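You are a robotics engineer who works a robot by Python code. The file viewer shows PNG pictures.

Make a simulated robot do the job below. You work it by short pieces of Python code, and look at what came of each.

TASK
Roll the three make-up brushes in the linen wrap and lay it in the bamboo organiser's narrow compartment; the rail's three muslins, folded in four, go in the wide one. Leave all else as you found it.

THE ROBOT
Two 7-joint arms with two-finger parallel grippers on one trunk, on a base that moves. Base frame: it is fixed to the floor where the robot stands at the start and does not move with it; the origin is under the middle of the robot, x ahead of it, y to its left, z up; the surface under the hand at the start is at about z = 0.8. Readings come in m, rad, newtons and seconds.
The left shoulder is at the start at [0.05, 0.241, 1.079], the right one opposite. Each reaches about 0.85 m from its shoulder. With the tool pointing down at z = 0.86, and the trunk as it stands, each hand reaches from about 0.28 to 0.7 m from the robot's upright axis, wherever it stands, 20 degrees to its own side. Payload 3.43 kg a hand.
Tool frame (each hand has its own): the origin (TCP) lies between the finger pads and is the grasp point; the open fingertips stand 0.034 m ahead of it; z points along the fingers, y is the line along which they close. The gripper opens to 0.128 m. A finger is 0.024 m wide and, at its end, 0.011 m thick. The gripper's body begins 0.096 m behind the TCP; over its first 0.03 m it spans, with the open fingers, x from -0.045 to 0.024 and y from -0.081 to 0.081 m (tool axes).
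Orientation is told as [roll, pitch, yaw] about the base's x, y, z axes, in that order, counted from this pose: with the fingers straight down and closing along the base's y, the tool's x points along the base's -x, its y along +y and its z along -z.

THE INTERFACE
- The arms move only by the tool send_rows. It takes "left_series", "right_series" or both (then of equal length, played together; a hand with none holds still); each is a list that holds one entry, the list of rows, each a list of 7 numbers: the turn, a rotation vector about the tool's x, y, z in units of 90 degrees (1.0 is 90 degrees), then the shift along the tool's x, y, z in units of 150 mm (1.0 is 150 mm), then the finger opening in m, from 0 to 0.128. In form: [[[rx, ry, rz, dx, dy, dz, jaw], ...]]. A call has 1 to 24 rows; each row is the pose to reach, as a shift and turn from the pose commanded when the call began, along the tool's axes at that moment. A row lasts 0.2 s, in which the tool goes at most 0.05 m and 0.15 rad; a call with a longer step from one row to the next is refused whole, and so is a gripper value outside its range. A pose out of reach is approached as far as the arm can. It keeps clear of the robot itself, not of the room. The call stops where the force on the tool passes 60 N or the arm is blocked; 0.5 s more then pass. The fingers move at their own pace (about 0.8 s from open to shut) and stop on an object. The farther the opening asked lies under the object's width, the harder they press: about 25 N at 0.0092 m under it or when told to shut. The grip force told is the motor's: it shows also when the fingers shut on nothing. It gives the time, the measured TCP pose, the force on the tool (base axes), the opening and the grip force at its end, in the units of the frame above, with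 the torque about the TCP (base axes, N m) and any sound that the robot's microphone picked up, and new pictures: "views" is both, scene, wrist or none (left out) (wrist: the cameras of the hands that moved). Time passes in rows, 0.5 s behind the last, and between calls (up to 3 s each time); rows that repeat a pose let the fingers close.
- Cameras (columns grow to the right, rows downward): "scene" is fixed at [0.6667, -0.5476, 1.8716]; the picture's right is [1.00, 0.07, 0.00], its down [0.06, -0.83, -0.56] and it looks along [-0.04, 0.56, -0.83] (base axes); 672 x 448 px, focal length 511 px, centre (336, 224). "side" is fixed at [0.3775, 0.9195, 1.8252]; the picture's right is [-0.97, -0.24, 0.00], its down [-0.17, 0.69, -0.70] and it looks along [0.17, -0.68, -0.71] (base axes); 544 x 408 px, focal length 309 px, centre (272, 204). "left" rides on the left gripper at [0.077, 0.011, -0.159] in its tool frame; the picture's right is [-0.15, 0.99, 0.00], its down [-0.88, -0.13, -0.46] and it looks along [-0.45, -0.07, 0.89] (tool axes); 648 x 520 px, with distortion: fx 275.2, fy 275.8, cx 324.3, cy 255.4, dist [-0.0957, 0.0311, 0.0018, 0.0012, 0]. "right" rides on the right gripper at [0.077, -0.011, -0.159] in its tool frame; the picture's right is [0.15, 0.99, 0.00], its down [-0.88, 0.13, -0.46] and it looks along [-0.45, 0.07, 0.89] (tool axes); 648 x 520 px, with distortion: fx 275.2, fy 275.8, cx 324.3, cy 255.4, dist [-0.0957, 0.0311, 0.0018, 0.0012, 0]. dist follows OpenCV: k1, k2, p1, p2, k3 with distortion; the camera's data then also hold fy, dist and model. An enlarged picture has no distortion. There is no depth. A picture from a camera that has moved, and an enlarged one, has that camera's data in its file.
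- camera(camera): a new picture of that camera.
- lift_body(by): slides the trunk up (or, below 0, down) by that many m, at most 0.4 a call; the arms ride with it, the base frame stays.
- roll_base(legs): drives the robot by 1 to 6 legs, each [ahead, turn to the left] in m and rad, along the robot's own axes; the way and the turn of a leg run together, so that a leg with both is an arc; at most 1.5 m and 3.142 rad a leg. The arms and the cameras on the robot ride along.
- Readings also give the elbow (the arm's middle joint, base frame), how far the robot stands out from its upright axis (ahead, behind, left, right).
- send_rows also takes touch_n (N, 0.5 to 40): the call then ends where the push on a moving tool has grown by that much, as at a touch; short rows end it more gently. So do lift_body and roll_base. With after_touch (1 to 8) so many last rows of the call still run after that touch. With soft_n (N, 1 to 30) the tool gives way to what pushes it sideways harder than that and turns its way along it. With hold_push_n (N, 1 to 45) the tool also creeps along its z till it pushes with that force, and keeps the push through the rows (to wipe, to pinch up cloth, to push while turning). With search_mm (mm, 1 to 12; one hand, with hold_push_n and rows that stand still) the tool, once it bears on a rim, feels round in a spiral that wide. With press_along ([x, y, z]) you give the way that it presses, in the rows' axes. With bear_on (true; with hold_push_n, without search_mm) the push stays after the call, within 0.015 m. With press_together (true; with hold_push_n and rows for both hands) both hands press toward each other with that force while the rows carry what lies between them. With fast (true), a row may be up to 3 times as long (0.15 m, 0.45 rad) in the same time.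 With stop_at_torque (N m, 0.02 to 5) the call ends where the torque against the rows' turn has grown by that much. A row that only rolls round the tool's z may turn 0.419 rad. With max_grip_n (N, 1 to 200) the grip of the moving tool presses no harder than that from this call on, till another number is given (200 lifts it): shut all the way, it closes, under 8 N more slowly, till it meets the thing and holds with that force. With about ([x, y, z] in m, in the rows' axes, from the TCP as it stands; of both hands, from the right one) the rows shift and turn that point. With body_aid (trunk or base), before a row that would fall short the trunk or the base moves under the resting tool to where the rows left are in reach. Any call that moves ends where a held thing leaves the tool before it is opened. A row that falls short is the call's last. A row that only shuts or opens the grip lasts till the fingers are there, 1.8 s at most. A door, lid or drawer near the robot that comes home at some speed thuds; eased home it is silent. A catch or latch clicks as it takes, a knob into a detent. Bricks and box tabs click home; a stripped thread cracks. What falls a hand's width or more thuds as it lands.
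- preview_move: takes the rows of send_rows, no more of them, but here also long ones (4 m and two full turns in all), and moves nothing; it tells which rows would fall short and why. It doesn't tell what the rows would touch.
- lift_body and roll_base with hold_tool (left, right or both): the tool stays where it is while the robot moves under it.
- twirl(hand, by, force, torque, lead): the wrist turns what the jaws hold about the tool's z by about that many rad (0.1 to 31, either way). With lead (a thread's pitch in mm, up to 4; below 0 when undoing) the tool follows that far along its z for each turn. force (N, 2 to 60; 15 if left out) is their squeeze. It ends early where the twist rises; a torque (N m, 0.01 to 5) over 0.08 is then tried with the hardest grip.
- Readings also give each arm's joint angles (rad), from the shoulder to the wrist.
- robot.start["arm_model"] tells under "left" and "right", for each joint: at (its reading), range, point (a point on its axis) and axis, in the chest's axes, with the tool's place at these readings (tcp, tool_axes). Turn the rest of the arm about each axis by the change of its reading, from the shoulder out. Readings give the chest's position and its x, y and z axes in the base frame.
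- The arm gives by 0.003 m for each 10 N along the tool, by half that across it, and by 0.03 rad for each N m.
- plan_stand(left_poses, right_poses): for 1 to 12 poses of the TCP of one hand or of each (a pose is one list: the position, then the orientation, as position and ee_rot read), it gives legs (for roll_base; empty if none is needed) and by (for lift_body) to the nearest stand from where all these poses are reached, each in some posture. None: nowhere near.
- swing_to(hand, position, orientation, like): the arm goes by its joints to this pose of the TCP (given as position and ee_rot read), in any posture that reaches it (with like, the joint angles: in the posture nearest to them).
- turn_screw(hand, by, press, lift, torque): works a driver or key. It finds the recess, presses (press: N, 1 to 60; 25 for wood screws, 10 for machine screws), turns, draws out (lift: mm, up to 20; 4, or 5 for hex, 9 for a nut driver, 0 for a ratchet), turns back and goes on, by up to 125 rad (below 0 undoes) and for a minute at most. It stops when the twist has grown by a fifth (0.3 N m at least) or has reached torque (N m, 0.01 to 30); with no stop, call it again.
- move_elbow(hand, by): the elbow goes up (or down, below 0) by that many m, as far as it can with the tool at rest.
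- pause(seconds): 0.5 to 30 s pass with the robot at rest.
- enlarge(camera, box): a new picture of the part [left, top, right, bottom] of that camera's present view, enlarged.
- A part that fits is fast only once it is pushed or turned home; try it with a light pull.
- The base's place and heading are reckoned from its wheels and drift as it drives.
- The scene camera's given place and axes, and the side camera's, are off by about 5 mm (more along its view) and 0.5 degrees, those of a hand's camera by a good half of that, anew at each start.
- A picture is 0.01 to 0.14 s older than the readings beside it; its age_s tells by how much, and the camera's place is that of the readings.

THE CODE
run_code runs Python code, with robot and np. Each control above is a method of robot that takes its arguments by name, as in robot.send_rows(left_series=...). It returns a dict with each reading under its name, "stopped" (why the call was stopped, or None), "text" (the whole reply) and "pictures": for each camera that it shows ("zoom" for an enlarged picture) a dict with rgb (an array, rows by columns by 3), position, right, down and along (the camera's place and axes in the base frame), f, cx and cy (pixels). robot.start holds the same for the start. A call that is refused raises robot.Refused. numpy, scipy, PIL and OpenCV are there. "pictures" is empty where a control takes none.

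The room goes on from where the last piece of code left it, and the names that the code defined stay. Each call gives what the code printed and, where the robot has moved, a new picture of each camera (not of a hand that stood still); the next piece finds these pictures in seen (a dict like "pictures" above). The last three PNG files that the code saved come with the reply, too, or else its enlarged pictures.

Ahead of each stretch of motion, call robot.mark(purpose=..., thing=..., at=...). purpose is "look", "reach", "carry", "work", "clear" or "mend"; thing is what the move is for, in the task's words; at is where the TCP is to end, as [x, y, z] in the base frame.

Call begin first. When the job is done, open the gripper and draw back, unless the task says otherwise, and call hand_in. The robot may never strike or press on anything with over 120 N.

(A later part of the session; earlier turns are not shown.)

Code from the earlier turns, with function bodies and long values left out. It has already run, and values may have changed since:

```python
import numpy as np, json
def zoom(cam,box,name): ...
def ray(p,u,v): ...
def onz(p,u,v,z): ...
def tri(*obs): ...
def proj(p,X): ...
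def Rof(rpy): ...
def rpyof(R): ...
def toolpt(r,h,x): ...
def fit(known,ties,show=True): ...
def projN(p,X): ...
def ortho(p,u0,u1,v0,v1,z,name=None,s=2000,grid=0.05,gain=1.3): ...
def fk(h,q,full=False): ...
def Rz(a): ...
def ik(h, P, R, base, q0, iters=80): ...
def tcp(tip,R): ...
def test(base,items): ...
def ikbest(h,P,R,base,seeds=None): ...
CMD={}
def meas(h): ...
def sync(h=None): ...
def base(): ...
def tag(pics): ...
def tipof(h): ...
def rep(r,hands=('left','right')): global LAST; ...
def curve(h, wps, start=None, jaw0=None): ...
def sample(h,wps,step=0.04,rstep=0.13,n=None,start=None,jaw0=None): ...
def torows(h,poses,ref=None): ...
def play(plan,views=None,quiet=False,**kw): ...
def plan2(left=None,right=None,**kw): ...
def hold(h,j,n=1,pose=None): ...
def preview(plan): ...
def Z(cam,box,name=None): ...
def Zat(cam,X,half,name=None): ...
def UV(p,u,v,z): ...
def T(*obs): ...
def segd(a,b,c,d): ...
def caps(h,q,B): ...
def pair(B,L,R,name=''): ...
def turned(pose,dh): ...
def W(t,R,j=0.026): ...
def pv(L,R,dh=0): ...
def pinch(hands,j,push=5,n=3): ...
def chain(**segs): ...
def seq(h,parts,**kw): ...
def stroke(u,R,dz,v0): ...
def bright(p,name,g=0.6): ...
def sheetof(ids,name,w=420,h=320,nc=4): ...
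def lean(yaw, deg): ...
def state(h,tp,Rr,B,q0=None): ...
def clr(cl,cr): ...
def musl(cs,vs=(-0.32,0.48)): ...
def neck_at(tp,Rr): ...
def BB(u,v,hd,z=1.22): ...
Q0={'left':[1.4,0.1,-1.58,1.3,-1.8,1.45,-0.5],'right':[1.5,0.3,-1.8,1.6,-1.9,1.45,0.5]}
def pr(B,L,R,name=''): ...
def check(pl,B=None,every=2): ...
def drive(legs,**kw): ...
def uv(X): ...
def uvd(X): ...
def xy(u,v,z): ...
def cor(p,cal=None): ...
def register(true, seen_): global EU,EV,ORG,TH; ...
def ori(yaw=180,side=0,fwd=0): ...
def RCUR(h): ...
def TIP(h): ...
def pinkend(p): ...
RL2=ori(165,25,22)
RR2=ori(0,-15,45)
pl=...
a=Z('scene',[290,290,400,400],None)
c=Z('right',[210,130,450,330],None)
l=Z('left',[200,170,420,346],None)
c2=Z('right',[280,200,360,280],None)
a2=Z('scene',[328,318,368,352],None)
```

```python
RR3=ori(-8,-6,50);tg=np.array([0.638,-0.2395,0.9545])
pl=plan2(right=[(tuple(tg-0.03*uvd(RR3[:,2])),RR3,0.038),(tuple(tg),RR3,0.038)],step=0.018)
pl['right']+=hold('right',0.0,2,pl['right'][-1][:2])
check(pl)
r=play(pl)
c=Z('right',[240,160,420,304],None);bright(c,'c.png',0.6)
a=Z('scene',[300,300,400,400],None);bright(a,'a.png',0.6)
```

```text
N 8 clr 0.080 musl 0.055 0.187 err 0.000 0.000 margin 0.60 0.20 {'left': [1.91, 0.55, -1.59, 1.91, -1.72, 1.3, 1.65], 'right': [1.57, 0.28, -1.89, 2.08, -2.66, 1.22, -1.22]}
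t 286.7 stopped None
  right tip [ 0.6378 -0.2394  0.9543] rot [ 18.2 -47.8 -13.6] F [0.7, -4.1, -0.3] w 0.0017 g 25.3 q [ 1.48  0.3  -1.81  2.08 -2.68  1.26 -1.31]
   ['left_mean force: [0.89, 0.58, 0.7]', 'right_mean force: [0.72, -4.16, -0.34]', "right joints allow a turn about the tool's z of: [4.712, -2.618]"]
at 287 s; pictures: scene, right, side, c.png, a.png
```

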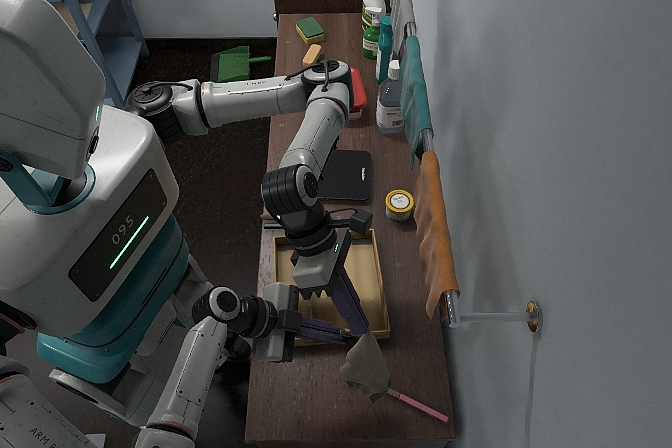

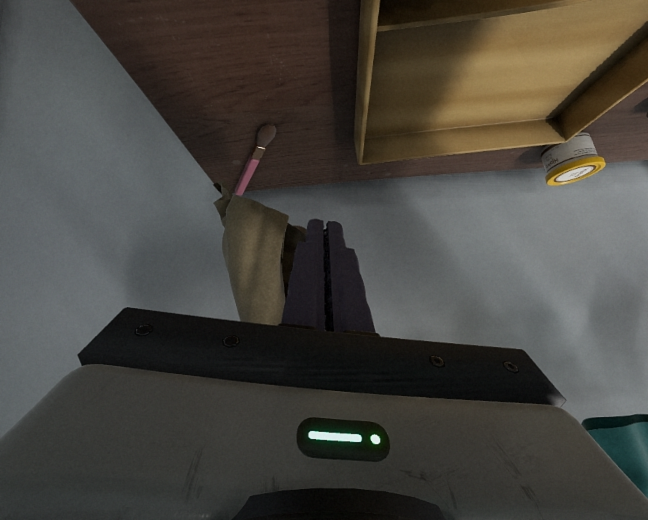

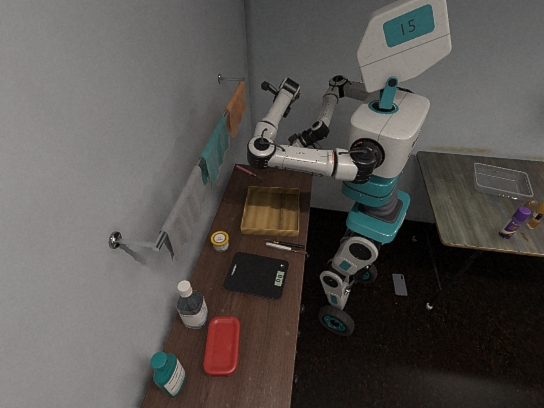

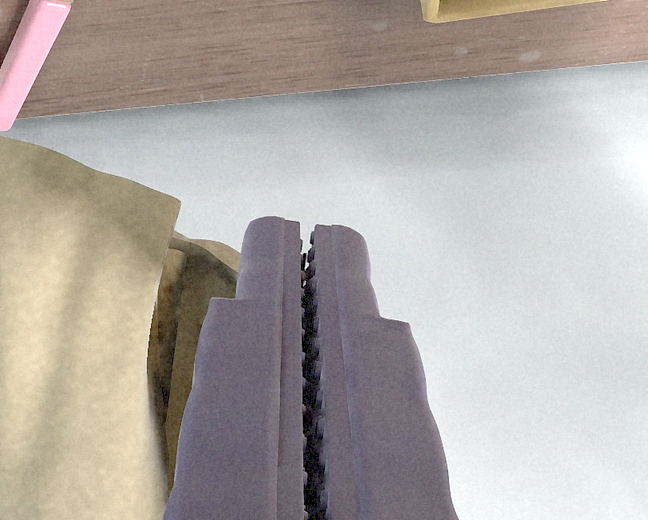

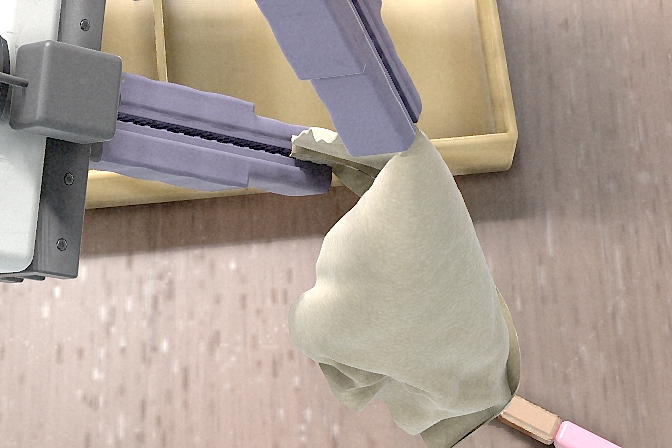

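```python
RL3=ori(180,22,12);RR4=ori(0,-8,12)
pl=plan2(left=[((0.675,-0.275,1.09),ori(172,24,17),0.0),((0.672,-0.255,1.07),RL3,0.0)],
         right=[((0.565,-0.243,0.99),ori(-5,-7,35),0.0),((0.52,-0.25,1.035),ori(-2,-8,20),0.0),((0.503,-0.255,1.07),RR4,0.0)],step=0.02,rstep=0.1)
def dists(pl): return [round(float(np.linalg.norm(a_[0]+a_[1][:,2]*0.034-b_[0]-b_[1][:,2]*0.034)),3) for a_,b_ in zip(pl['right'],pl['left'])]
print(dists(pl));check(pl);preview(pl)
```

```text
[0.156, 0.153, 0.152, 0.153, 0.154, 0.156, 0.159, 0.163, 0.167, 0.169]
N 10 clr 0.053 musl 0.000 0.191 err 0.000 0.000 margin 0.61 0.28 {'left': [1.81, 0.64, -1.57, 1.82, -1.57, 1.29, 1.65], 'right': [1.95, 0.43, -1.57, 2.04, -1.34, 1.36, -1.9]}
every row is in reach
at 287 s; pictures: scene, side
```

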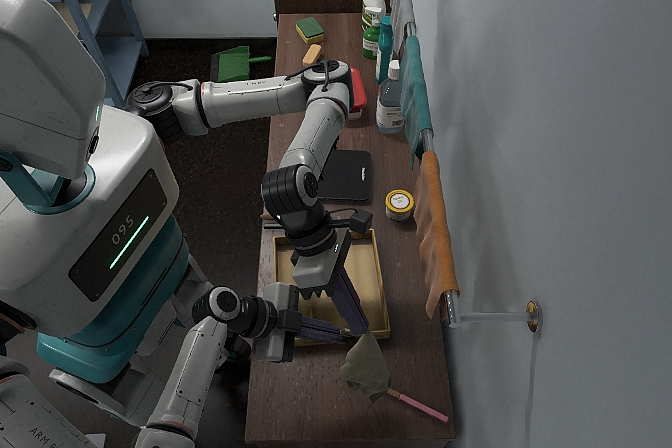

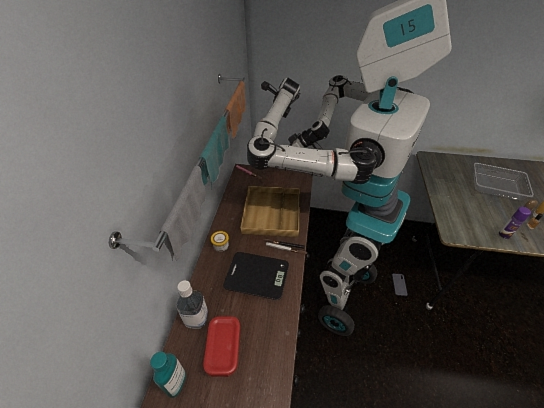

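```python
RL3=ori(228,24,8);RR4=ori(0,-8,14)
pl=plan2(left=[((0.662,-0.275,1.09),ori(195,25,15),0.0),((0.655,-0.255,1.07),RL3,0.0)],
         right=[((0.555,-0.243,0.99),ori(-5,-7,35),0.0),((0.505,-0.25,1.035),ori(-2,-8,20),0.0),((0.485,-0.255,1.07),RR4,0.0)],step=0.02,rstep=0.1)
print(dists(pl));check(pl);preview(pl)
robot.mark(purpose='mend',thing='spread the linen wrap',at=list(map(float,pl['right'][-1][0])))
r=play(pl)
a=Z('scene',[240,260,400,400],None);bright(a,'a.png',0.6)
c=Z('right',[170,100,480,348],None);bright(c,'c.png',0.6)
g=Z('side',[245,105,335,195],None);bright(g,'g.png',0.7)
```

```text
[0.156, 0.153, 0.151, 0.15, 0.15, 0.151, 0.153, 0.155, 0.158, 0.161, 0.164, 0.168, 0.17]
N 13 clr 0.068 musl 0.023 0.191 err 0.000 0.000 margin 0.54 0.25 {'left': [1.82, 0.67, -1.57, 1.84, -1.49, 1.25, 2.47], 'right': [1.97, 0.46, -1.56, 2.14, -1.37, 1.34, -1.83]}
every row is in reach
t 290.5 stopped None
  left tip [ 0.6535 -0.2556  1.0704] rot [  22.1  -12.7 -127.3] F [-2.1, -0.8, 1.3] w 0.0018 g 25.0 q [ 1.54  0.63 -1.23  1.85 -1.66  1.48  2.47]
  right tip [ 0.4858 -0.2543  1.0701] rot [  8.4 -13.8   3.5] F [3.4, -1.3, -2.3] w 0.0017 g 25.0 q [ 1.82  0.45 -1.42  2.13 -1.44  1.47 -1.81]
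   ["left joints allow a turn about the tool's z of: [5.411, -0.524]", "right joints allow a turn about the tool's z of: [4.887, -1.222]"]
at 293 s; pictures: scene, right, left, side, a.png, c.png, g.png
```

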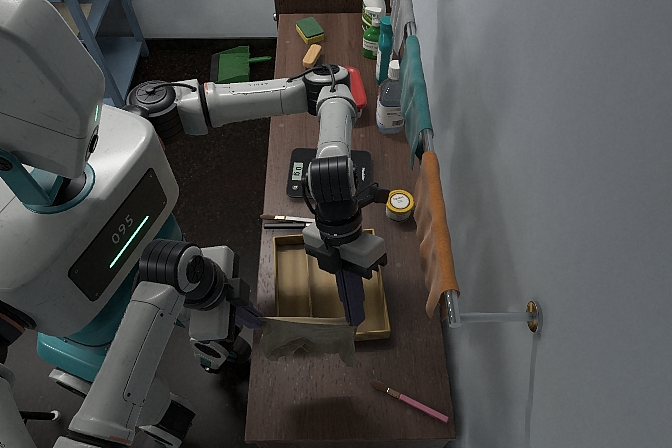

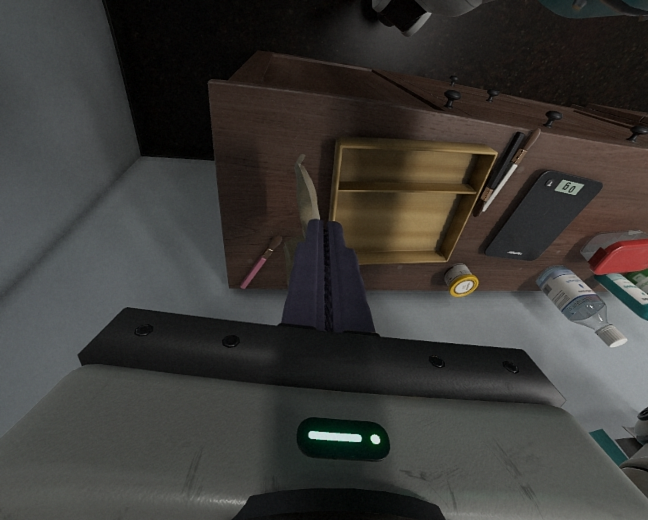

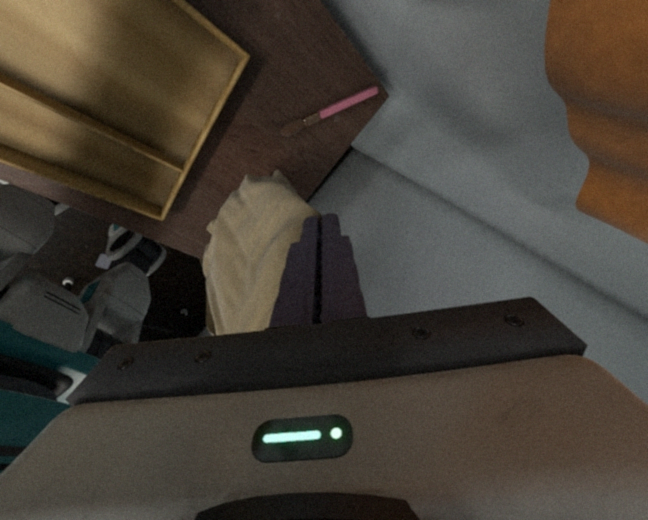

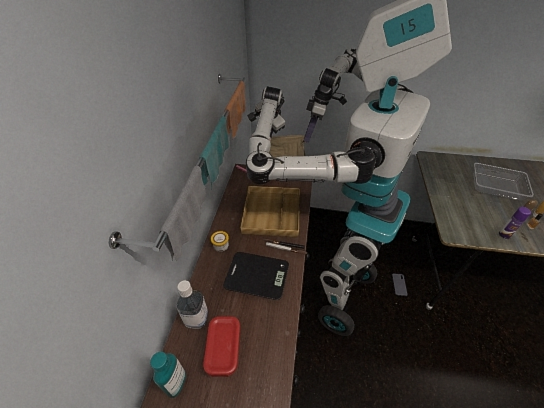

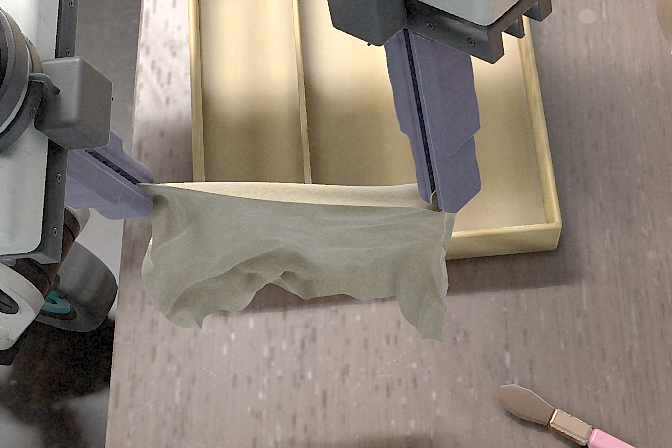

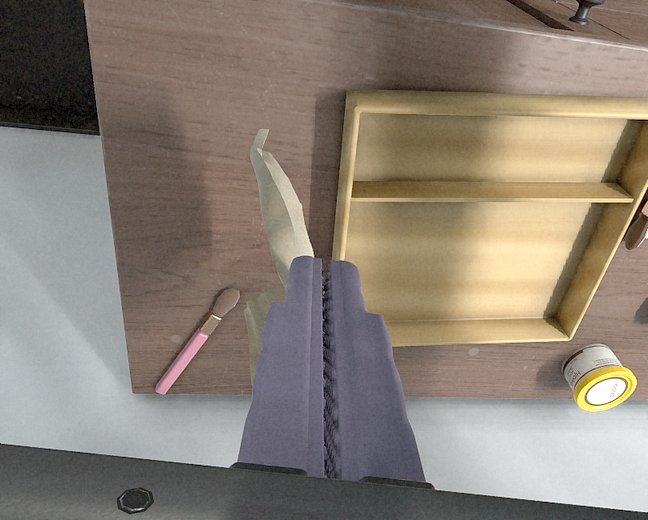

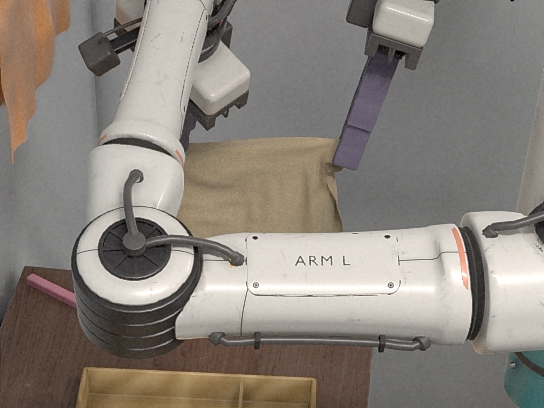

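```python
path=[(-0.20,1.062),(-0.175,1.035),(-0.205,1.0),(-0.275,0.955),(-0.345,0.895),(-0.398,0.838),(-0.414,0.814)]
ol=[(228,24,8),(228,24,8),(228,23,8),(225,22,8),(220,20,8),(216,18,8),(215,17,8)];orr=[(0,-8,14),(0,-10,14),(0,-14,14),(0,-20,12),(0,-27,10),(0,-32,8),(0,-33,8)]
us=np.linspace(0.653,0.646,7)
pl=plan2(left=[((u_,v,z),ori(*o),0.0) for u_,(v,z),o in zip(us,path,ol)],right=[((u_-0.167,v,z),ori(*o),0.0) for u_,(v,z),o in zip(us,path,orr)],step=0.024,rstep=0.1)
print(dists(pl));check(pl);preview(pl)
```

```text
[0.169, 0.168, 0.167, 0.167, 0.167, 0.167, 0.167, 0.167, 0.167, 0.167, 0.167, 0.167, 0.167, 0.167, 0.167, 0.167, 0.167, 0.167, 0.167, 0.167]
N 20 clr 0.073 musl 0.031 0.222 err 0.000 0.000 margin 0.42 0.07 {'left': [1.27, 0.02, -1.61, 1.1, -1.96, 1.09, 2.19], 'right': [0.78, 0.95, -1.11, 1.75, -1.5, 1.14, -2.93]}
every row is in reach
at 294 s; pictures: scene, side
```

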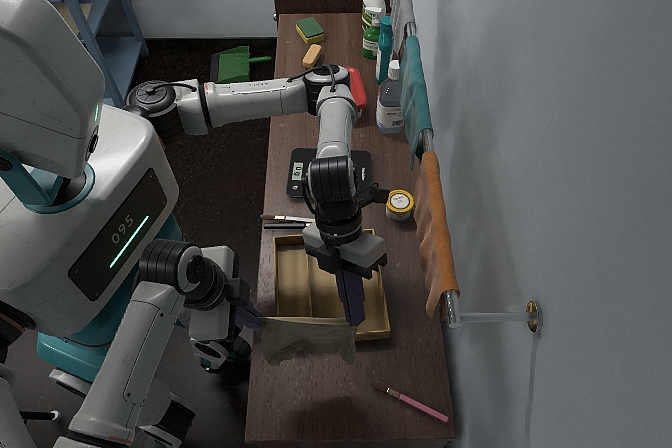

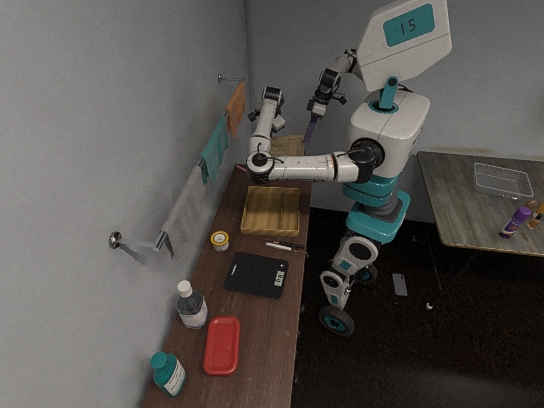

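```python
path=[(-0.20,1.062),(-0.175,1.035),(-0.205,1.0),(-0.275,0.955),(-0.345,0.895),(-0.388,0.848),(-0.402,0.826)]
orr=[(0,-8,14),(0,-10,14),(-2,-13,14),(-4,-17,12),(-7,-21,10),(-9,-24,8),(-10,-25,8)]
pl=plan2(left=[((u_,v,z),ori(*o),0.0) for u_,(v,z),o in zip(us,path,ol)],right=[((u_-0.167,v,z),ori(*o),0.0) for u_,(v,z),o in zip(us,path,orr)],step=0.022,rstep=0.1)
robot.mark(purpose='mend',thing='lay the linen wrap flat',at=list(map(float,pl['right'][-1][0])))
r=play(pl)
a=Z('scene',[235,325,415,445],None);bright(a,'a.png',0.6)
l=Z('left',[100,20,480,325],None);bright(l,'l.png',0.6)
c=Z('right',[250,100,640,413],None);bright(c,'c.png',0.6)
```

```text
t 298.0 stopped None
  left tip [ 0.6454 -0.4015  0.8258] rot [  18.6   -3.5 -138.8] F [-0.8, 0.5, 1.3] w 0.0018 g 25.0 q [ 1.22  0.08 -1.5   1.2  -2.05  1.18  2.19]
  right tip [ 0.4792 -0.4023  0.826 ] rot [25.6 -2.9 -6.9] F [1.4, -1.5, -0.8] w 0.0017 g 24.8 q [ 1.27  0.96 -1.69  1.89 -1.52  0.95 -2.51]
   ["left joints allow a turn about the tool's z of: [5.236, -0.873]", "right joints allow a turn about the tool's z of: [5.76, -0.349]"]
at 298 s; pictures: scene, right, left, side, a.png, l.png, c.png
```

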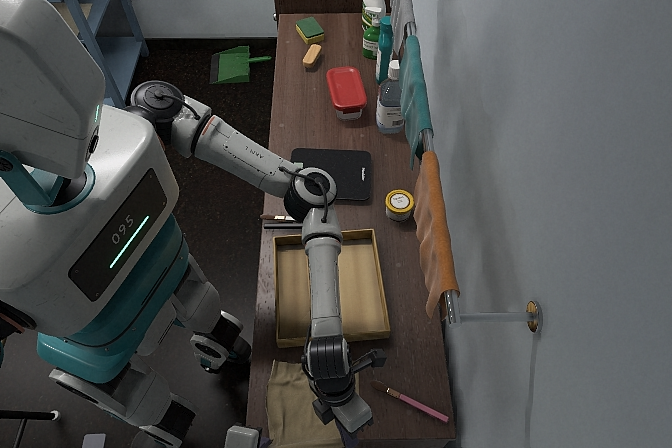

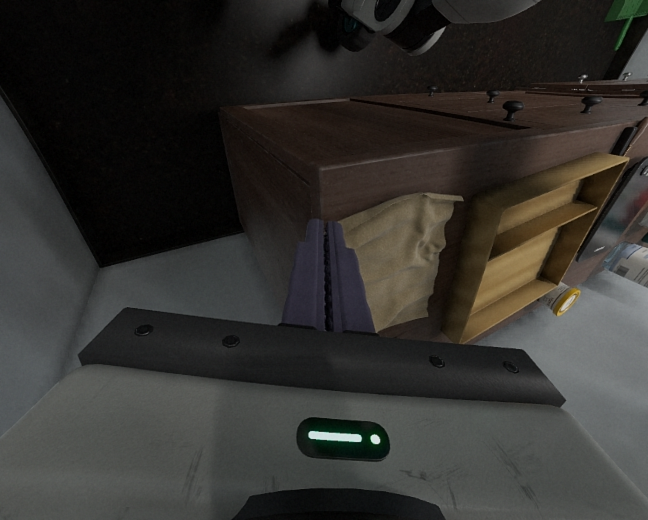

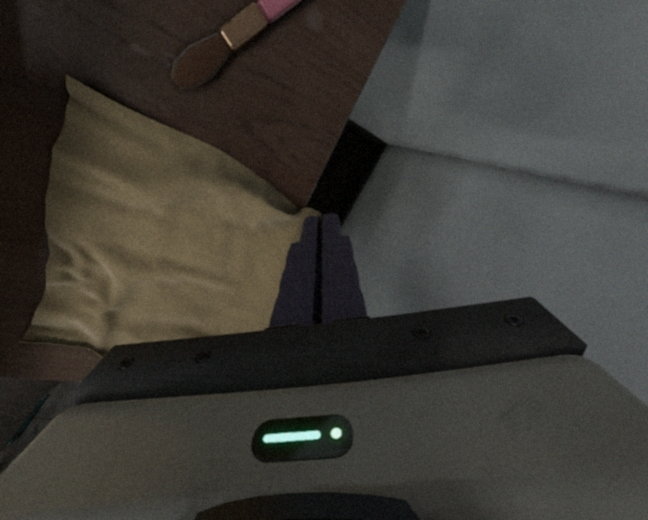

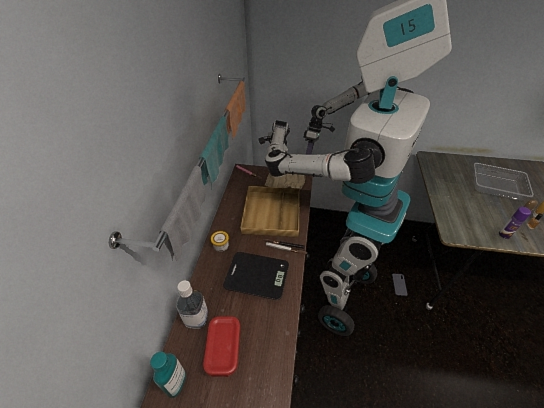

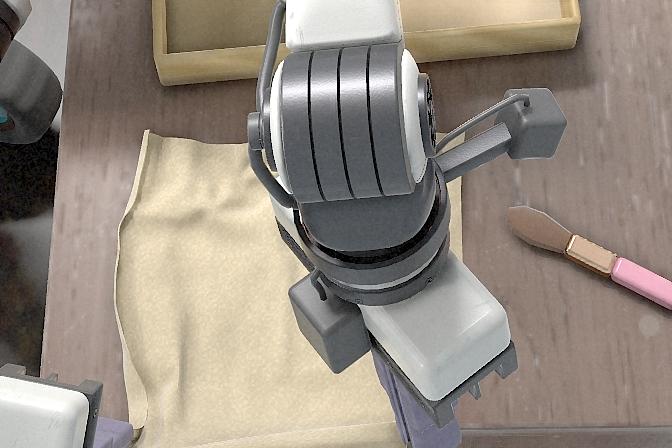

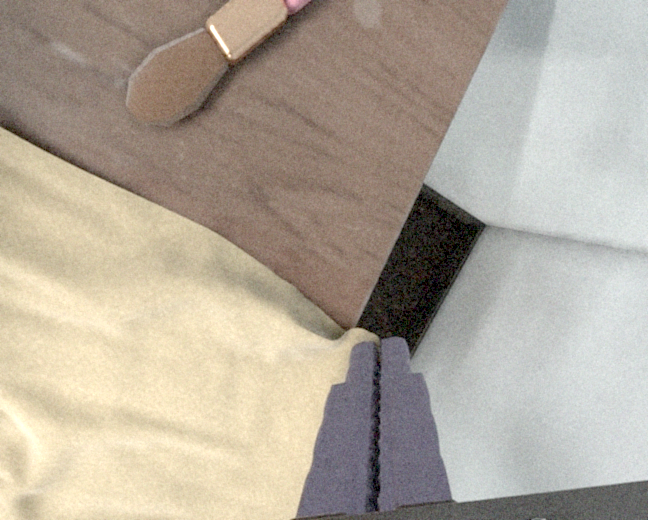

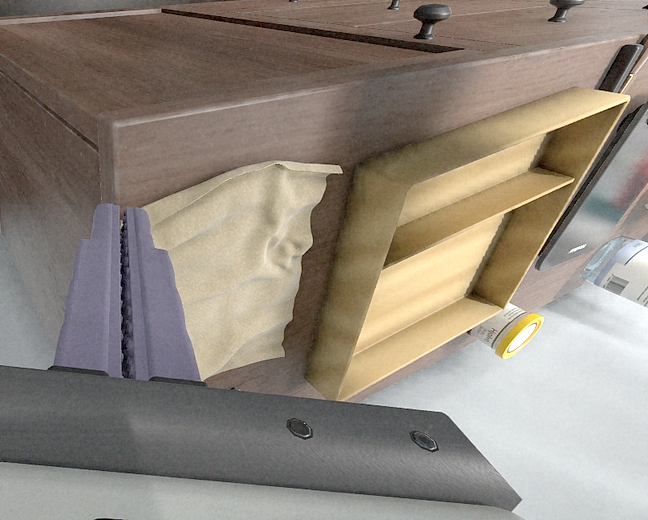

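```python
L0_=Z('left',[0,0,648,520],None);l=Z('left',[0,50,340,380],None);bright(l,'l.png',0.6)
print('near-left corner',T((a,148,130),(c,342,171)),'far-left',UV(a,463,135,0.803).round(3),UV(c,283,356,0.803).round(3))
print('left edge',[UV(c,x,y,0.802)[:2].round(3).tolist() for x,y in [(325,175),(312,215),(312,245),(298,280),(288,320)]])
print('hem',[UV(a,x,y,0.808)[:2].round(3).tolist() for x,y in [(143,160),(120,225),(114,300),(125,370),(135,425)]])
print('far edge',[UV(a,x,y,0.803)[:2].round(3).tolist() for x,y in [(463,200),(463,250)]])
```

```text
near-left corner (array([ 0.4887, -0.2358,  0.8137]), [0.0, 0.0]) far-left [ 0.668 -0.238  0.803] [ 0.677 -0.229  0.803]
left edge [[0.496, -0.236], [0.526, -0.238], [0.555, -0.23], [0.587, -0.235], [0.631, -0.234]]
hem [[0.486, -0.251], [0.475, -0.287], [0.474, -0.328], [0.482, -0.364], [0.489, -0.392]]
far edge [[0.666, -0.275], [0.665, -0.303]]
at 298 s; pictures: l.png
```

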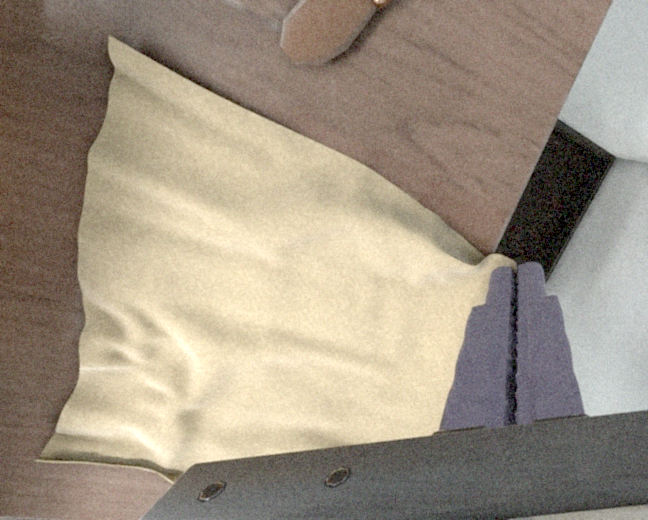

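```python
RLe,RRe=RCUR('left'),RCUR('right')
RLp=ori(190,4,0);RRp=ori(0,0,14)
pl={'left':seq('left',[([((0.646,-0.410,0.812),RLe,0.0)],2),([((0.646,-0.412,0.811),RLe,0.02)],2),([((0.648,-0.418,0.816),RLe,0.024),((0.648,-0.412,0.845),RLe,0.024),((0.643,-0.32,0.85),ori(200,10,3),0.008),((0.638,-0.265,0.828),RLp,0.0),((0.638,-0.263,0.808),RLp,0.0)],10)]),
    'right':seq('right',[([((0.479,-0.410,0.812),RRe,0.0)],2),([((0.479,-0.412,0.811),RRe,0.02)],2),([((0.477,-0.420,0.816),RRe,0.024),((0.478,-0.416,0.845),RRe,0.024),((0.50,-0.32,0.85),ori(-4,-10,12),0.008),((0.518,-0.267,0.83),RRp,0.0),((0.518,-0.265,0.812),RRp,0.0)],10)])}
check(pl)
robot.mark(purpose='mend',thing='lay the linen wrap flat',at=list(map(float,pl['left'][-1][0])))
r=play(pl)
a=Z('scene',[235,325,415,448],None);bright(a,'a.png',0.6)
l=Z('left',[150,100,620,400],None);bright(l,'l.png',0.6)
c=Z('right',[0,100,420,400],None);bright(c,'c.png',0.6)
```

```text
N 14 clr 0.025 musl 0.060 0.229 err 0.000 0.000 margin 0.41 0.42 {'left': [1.33, 0.32, -1.69, 1.41, -1.76, 1.28, 1.69], 'right': [1.39, 0.29, -1.89, 1.94, -2.12, 1.25, -1.74]}
t 301.2 stopped None
  left tip [ 0.638  -0.2629  0.8078] rot [   4.    -0.8 -164.6] F [-0.3, -1.0, -0.2] w 0.0 g 19.0 q [ 1.25  0.33 -1.57  1.42 -1.84  1.35  1.68]
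  right tip [ 0.518  -0.2647  0.8122] rot [ -0.2 -14.2   5.5] F [2.1, -1.5, -0.8] w 0.0 g 19.9 q [ 1.35  0.3  -1.84  1.94 -2.14  1.29 -1.77]
   ["left joints allow a turn about the tool's z of: [4.712, -1.396]", "right joints allow a turn about the tool's z of: [5.411, -1.745]"]
at 301 s; pictures: scene, right, left, side, a.png, l.png, c.png
```

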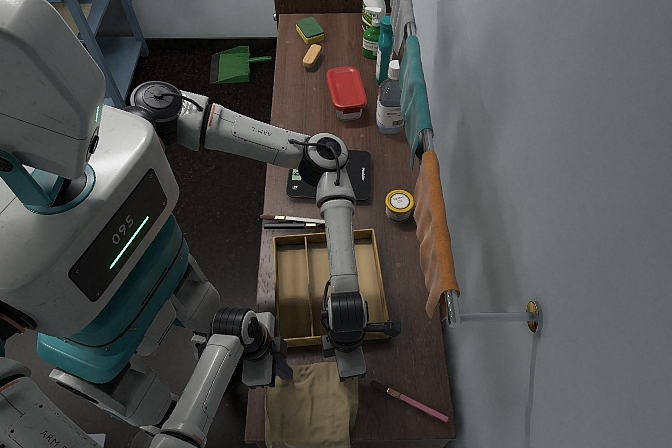

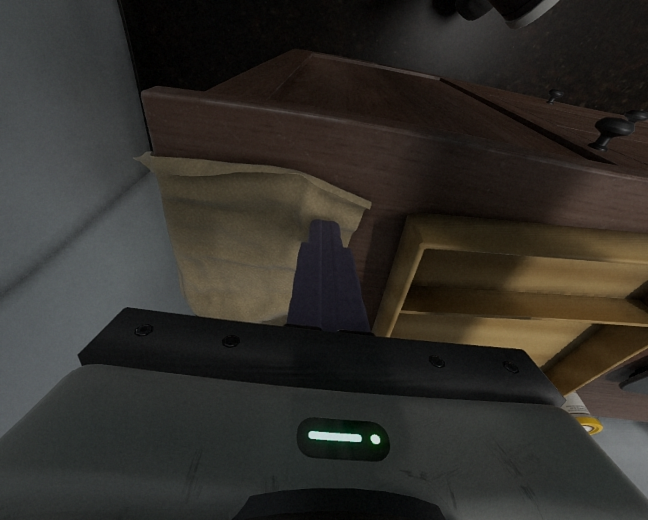

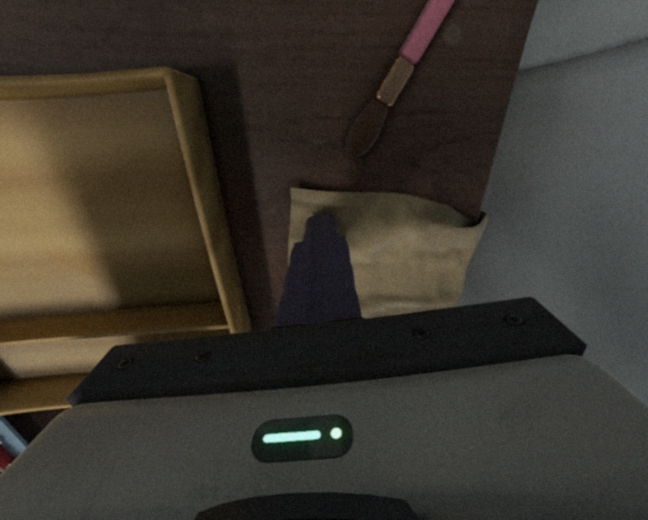

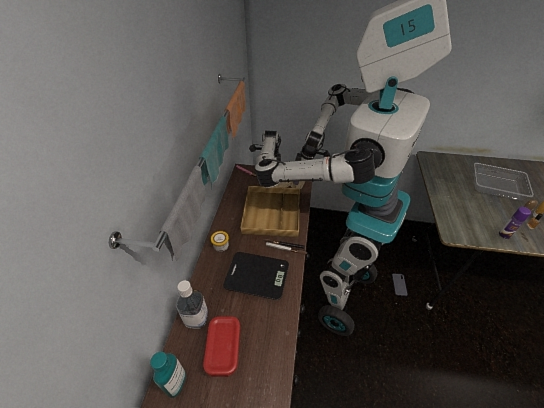

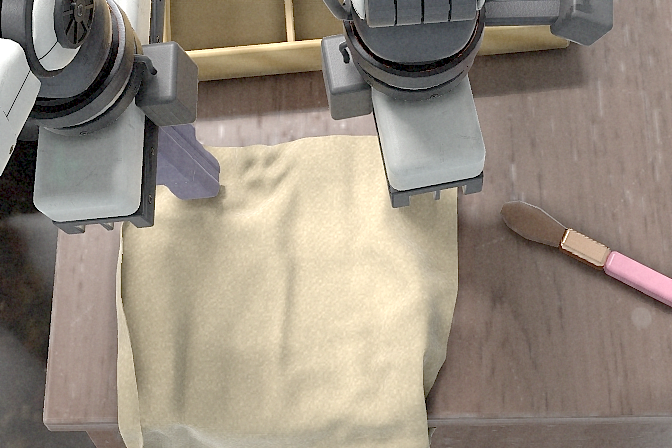

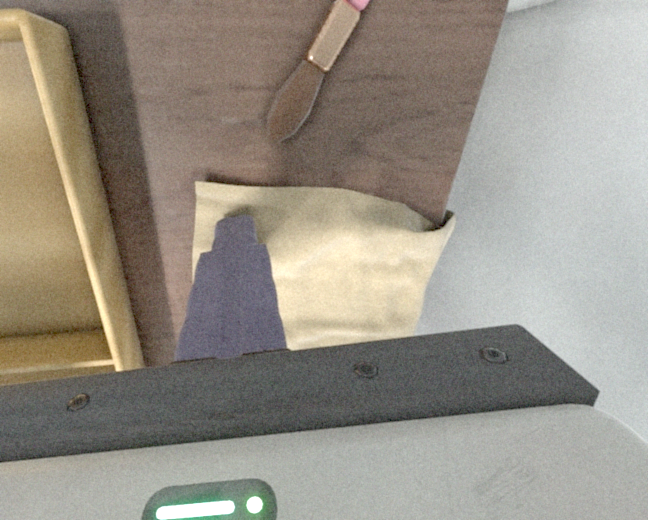

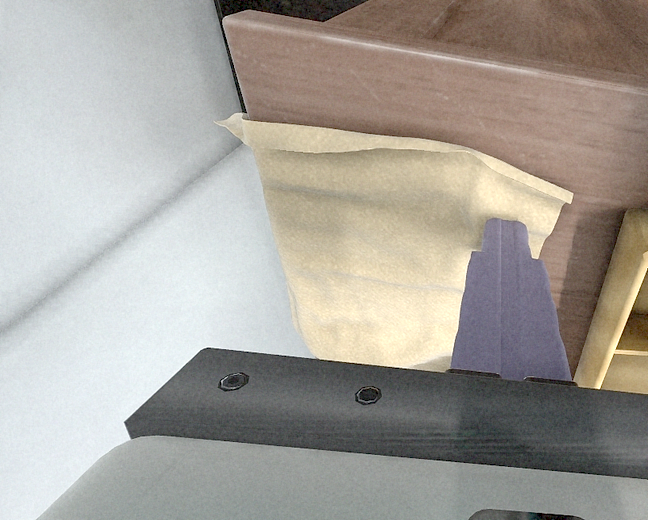

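```python
robot.mark(purpose='mend',thing='slide the linen wrap onto the counter',at=list(map(float,tcp(xy(0.638,-0.23,0.802),RLp))))
pl={'left':[W((0.638,-0.263,0.8035),RLp,0.0)]*3+[W((0.638+0.001*k/7,-0.263+0.034*k/7,0.8035),RLp,0.0) for k in range(1,8)],
    'right':[W((0.518,-0.265,0.8058),RRp,0.0)]*3+[W((0.518-0.003*k/7,-0.265+0.026*k/7,0.8058),RRp,0.0) for k in range(1,8)]}
r=play(pl,hold_push_n=4)
a=Z('scene',[235,325,415,448],None);bright(a,'a.png',0.6)
l=Z('left',[150,100,620,400],None);bright(l,'l.png',0.6)
c=Z('right',[0,100,420,400],None);bright(c,'c.png',0.6)
```

```text
t 303.7 stopped None
  left tip [ 0.6391 -0.2293  0.8021] rot [   4.1   -0.6 -164.5] F [0.6, -1.3, 3.4] w 0.0 g 19.4 q [ 1.24  0.44 -1.58  1.52 -1.86  1.34  1.68]
  right tip [ 0.5171 -0.2398  0.8034] rot [ -0.2 -14.4   5.5] F [1.3, -2.3, 4.4] w 0.0 g 19.1 q [ 1.32  0.22 -1.85  1.9  -2.17  1.3  -1.72]
   ["left joints allow a turn about the tool's z of: [4.712, -1.396]", "right joints allow a turn about the tool's z of: [5.411, -1.571]"]
  resync left [ 0.     -0.0002 -0.0014]
  resync right [ 0.0019 -0.0005 -0.0025]
at 304 s; pictures: scene, right, left, side, a.png, l.png, c.png
```

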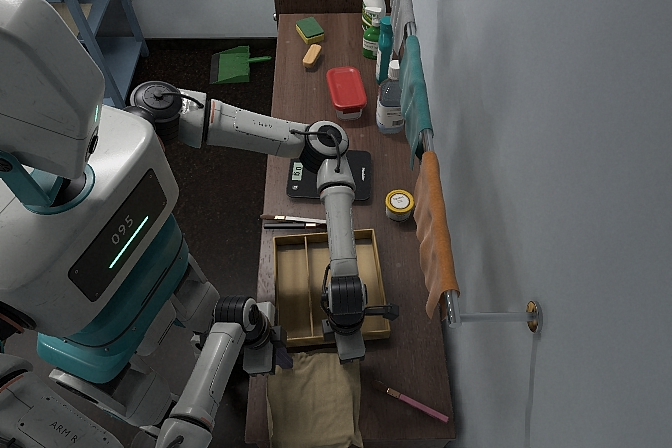

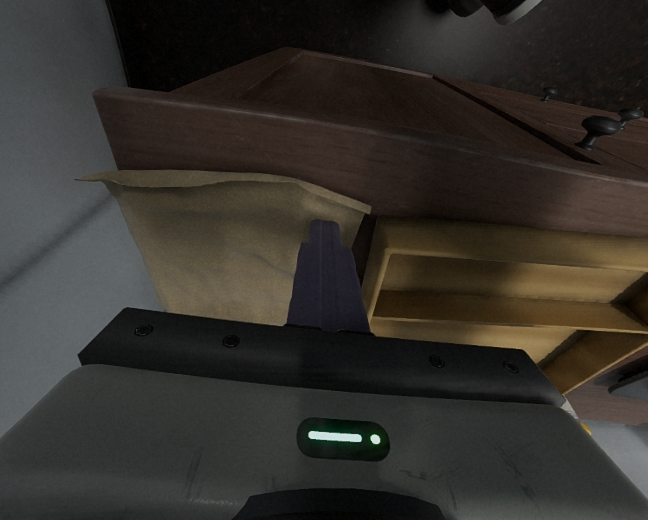

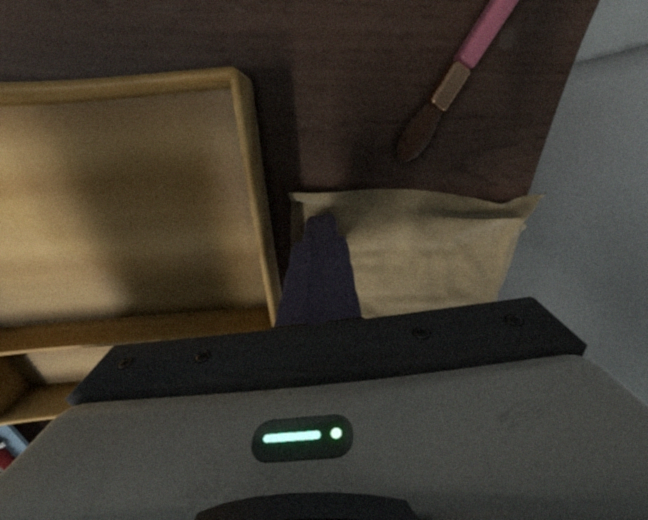

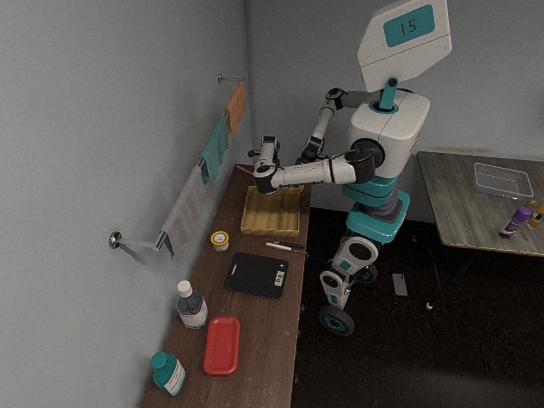

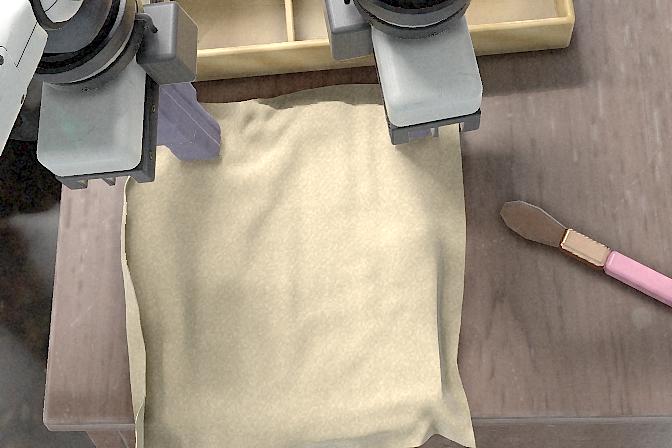

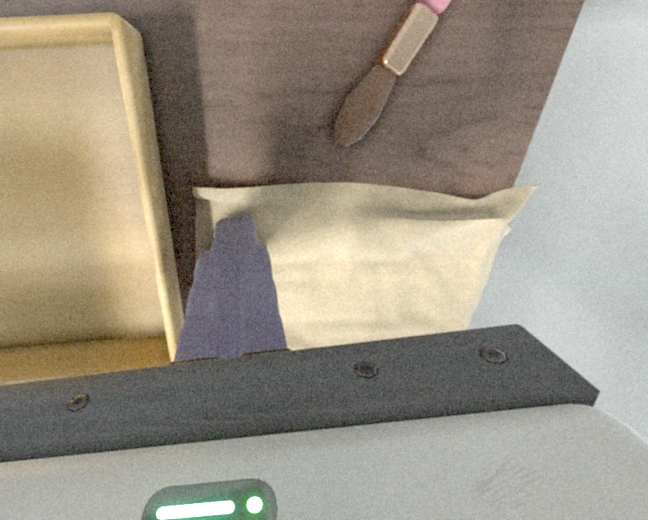

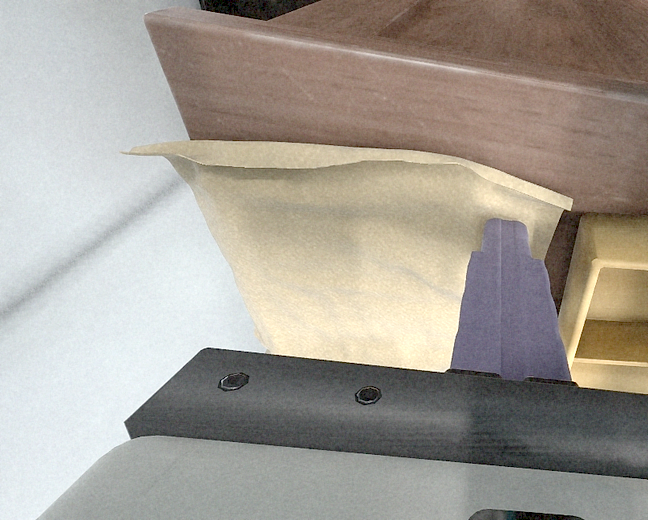

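```python
a=Z('scene',[250,200,350,250],None);bright(a,'a.png',0.7)
g=Z('side',[258,228,318,268],None);bright(g,'g.png',0.7)
a2=Z('scene',[360,365,460,432],None);bright(a2,'c.png',0.7)
B=base()
for nm,h,tp_,R_ in [('pick30','right',(0.77,-0.328,0.808),lean(-25,30)),('pick24','right',(0.77,-0.328,0.808),lean(-25,24)),('place30','right',(0.54,-0.31,0.82),ori(-90,30,0)),('place24','right',(0.54,-0.31,0.82),ori(-90,24,0)),('valley','left',(0.515,0.115,0.803),ori(180)),('pair','left',(0.54,-0.307,0.803),ori(90))]:
    q,e,mg,cs=state(h,tp_,R_,B,Q0[h]);print(nm,round(e,3),round(mg,2),q.round(2),'musl',round(musl(cs),3))
```

```text
pick30 0.0 0.29 [ 1.34 -0.11 -1.86  0.9  -2.14  1.03 -1.82] musl 0.095
pick24 0.0 0.25 [ 1.33 -0.16 -1.79  0.75 -2.    1.06 -2.01] musl 0.072
place30 0.0 0.26 [ 1.47 -0.14 -2.    1.41 -1.8   1.63 -0.35] musl 0.17
place24 0.0 0.35 [ 1.48 -0.05 -1.97  1.48 -1.79  1.56 -0.37] musl 0.164
valley 0.0 0.11 [ 0.6   1.6  -1.28  2.4  -2.09  1.11  1.32] musl 0.182
pair 0.0 0.51 [ 1.36  0.1  -1.77  1.46 -1.77  1.33  0.23] musl 0.093
at 304 s; pictures: a.png, g.png, c.png
```

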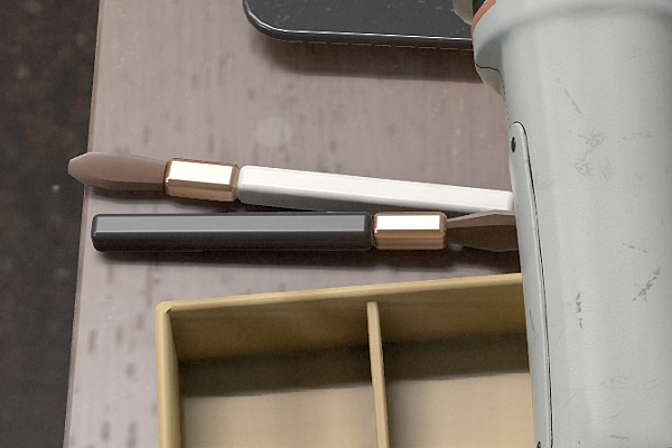

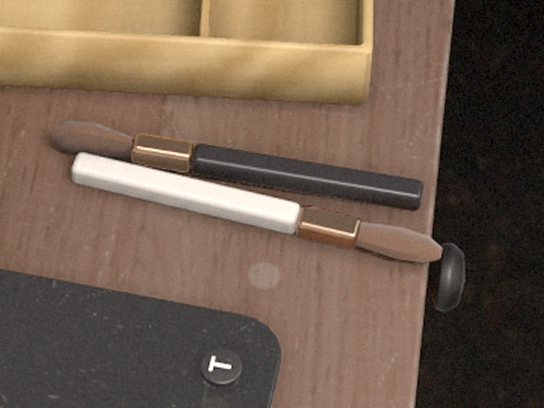

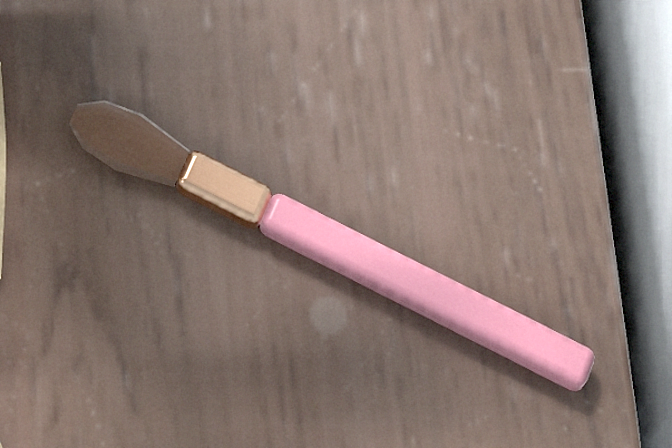

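```python
for nm,o in [('white tip',((a,69,168),(g,441,251))),('white joint',((a,238,184),(g,299,219))),('black end',((a,93,232),(g,421,194))),('black joint',((a,372,230),(g,194,157)))]: print(nm,*T(*o))
print('white end',UV(g,74,167,0.807).round(4),'black tip',UV(g,50,135,0.809).round(4))
print('pink',UV(a2,72,115,0.806).round(4),UV(a2,265,212,0.807).round(4),UV(a2,590,368,0.807).round(4))
# widths
print('pink handle w',np.linalg.norm(UV(a2,430,268,0.811)-UV(a2,414,301,0.808)),'head w',np.linalg.norm(UV(a2,128,108,0.806)-UV(a2,102,160,0.806)),'ferrule w',np.linalg.norm(UV(a2,232,171,0.81)-UV(a2,214,208,0.806)))
```

```text
white tip [0.4328 0.1396 0.8052] [0.0002, 0.0002]
white joint [0.4969 0.1314 0.8048] [0.0002, 0.0002]
black end [0.4439 0.1102 0.8057] [0.0004, 0.0004]
black joint [0.5479 0.107  0.8087] [0.0, 0.0]
white end [0.6011 0.1193 0.807 ] black tip [0.6146 0.1044 0.809 ]
pink [ 0.6896 -0.2843  0.806 ] [ 0.747  -0.3153  0.807 ] [ 0.8399 -0.3626  0.807 ]
pink handle w 0.010762039982082302 head w 0.01826312504297158 ferrule w 0.012279739202625792
at 304 s; pictures: none, as the robot has not moved
```

```python
for h in ('left','right'):
    P,R=CMD[h];CMD[h]=(P+R[:,2]*0.0015,R)
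RK=lean(-27.5,27);RV=ori(177)
pl={'left':seq('left',[([((0.639,-0.229,0.835),RLp,0.0),((0.64,-0.19,0.872),ori(187,3,0),0.0),((0.638,0.05,0.875),ori(180,0,2),0.0),((0.635,0.111,0.845),RV,0.0),((0.633,0.111,0.803),RV,0.0)],15),([((0.6135,0.1115,0.803),RV,0.0)],4)]),
    'right':seq('right',[([((0.515,-0.242,0.835),RRp,0.0),((0.56,-0.275,0.865),ori(-8,0,17),0.02),((0.72,-0.315,0.86),RK,0.03),((0.760,-0.321,0.834),RK,0.03)],15)])}
check(pl);preview(pl)
```

```text
N 19 clr 0.030 musl 0.045 0.068 err 0.000 0.000 margin 0.40 0.30 {'left': [0.74, 1.44, -1.2, 2.08, -1.89, 1.23, 1.02], 'right': [1.4, -0.1, -1.82, 0.94, -2.05, 1.12, -1.81]}
every row is in reach
at 304 s; pictures: scene, side
```

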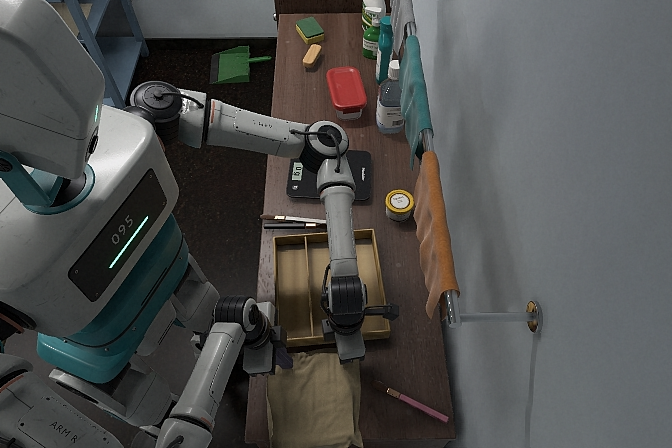

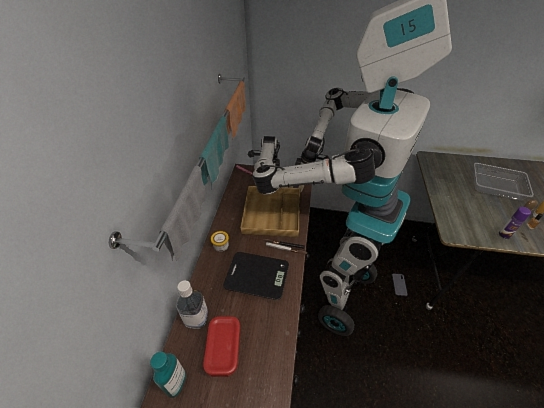

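```python
robot.mark(purpose='reach',thing='make-up brushes',at=list(map(float,tcp(xy(0.52,0.12,0.803),RV))))
st=pl['left'][-1]
pl['left']+=sample('left',[((0.617,0.112,0.822),RV,0.0),((0.57,0.118,0.836),ori(176),0.045),((0.523,0.119,0.828),ori(176),0.054)],n=7,start=st[:2],jaw0=0.0)
r=play(pl)
l=Z('left',[210,60,440,340],None);bright(l,'l.png',0.7)
c=Z('right',[220,80,440,300],None);bright(c,'c.png',0.7)
a=Z('scene',[245,335,395,448],None);bright(a,'a.png',0.7)
```

```text
t 306.8 stopped None
   ["left joints allow a turn about the tool's z of: [3.84, -1.92]", "right joints allow a turn about the tool's z of: [5.061, -1.222]"]
t 309.6 stopped None
  left tip [0.5232 0.1196 0.8287] rot [  -0.3    0.1 -178.6] F [0.0, 0.5, -0.1] w 0.0527 g 0.0 q [ 1.06  1.66 -1.63  2.43 -2.    1.18  1.19]
  right tip [ 0.7583 -0.3211  0.8308] rot [ -0.2 -26.5 -22.1] F [1.9, -1.8, -0.9] w 0.03 g 0.1 q [ 1.35 -0.1  -1.74  0.93 -2.13  1.16 -1.84]
   ["left joints allow a turn about the tool's z of: [4.189, -1.745]", "right joints allow a turn about the tool's z of: [5.061, -1.222]"]
at 310 s; pictures: scene, right, left, side, l.png, c.png, a.png
```

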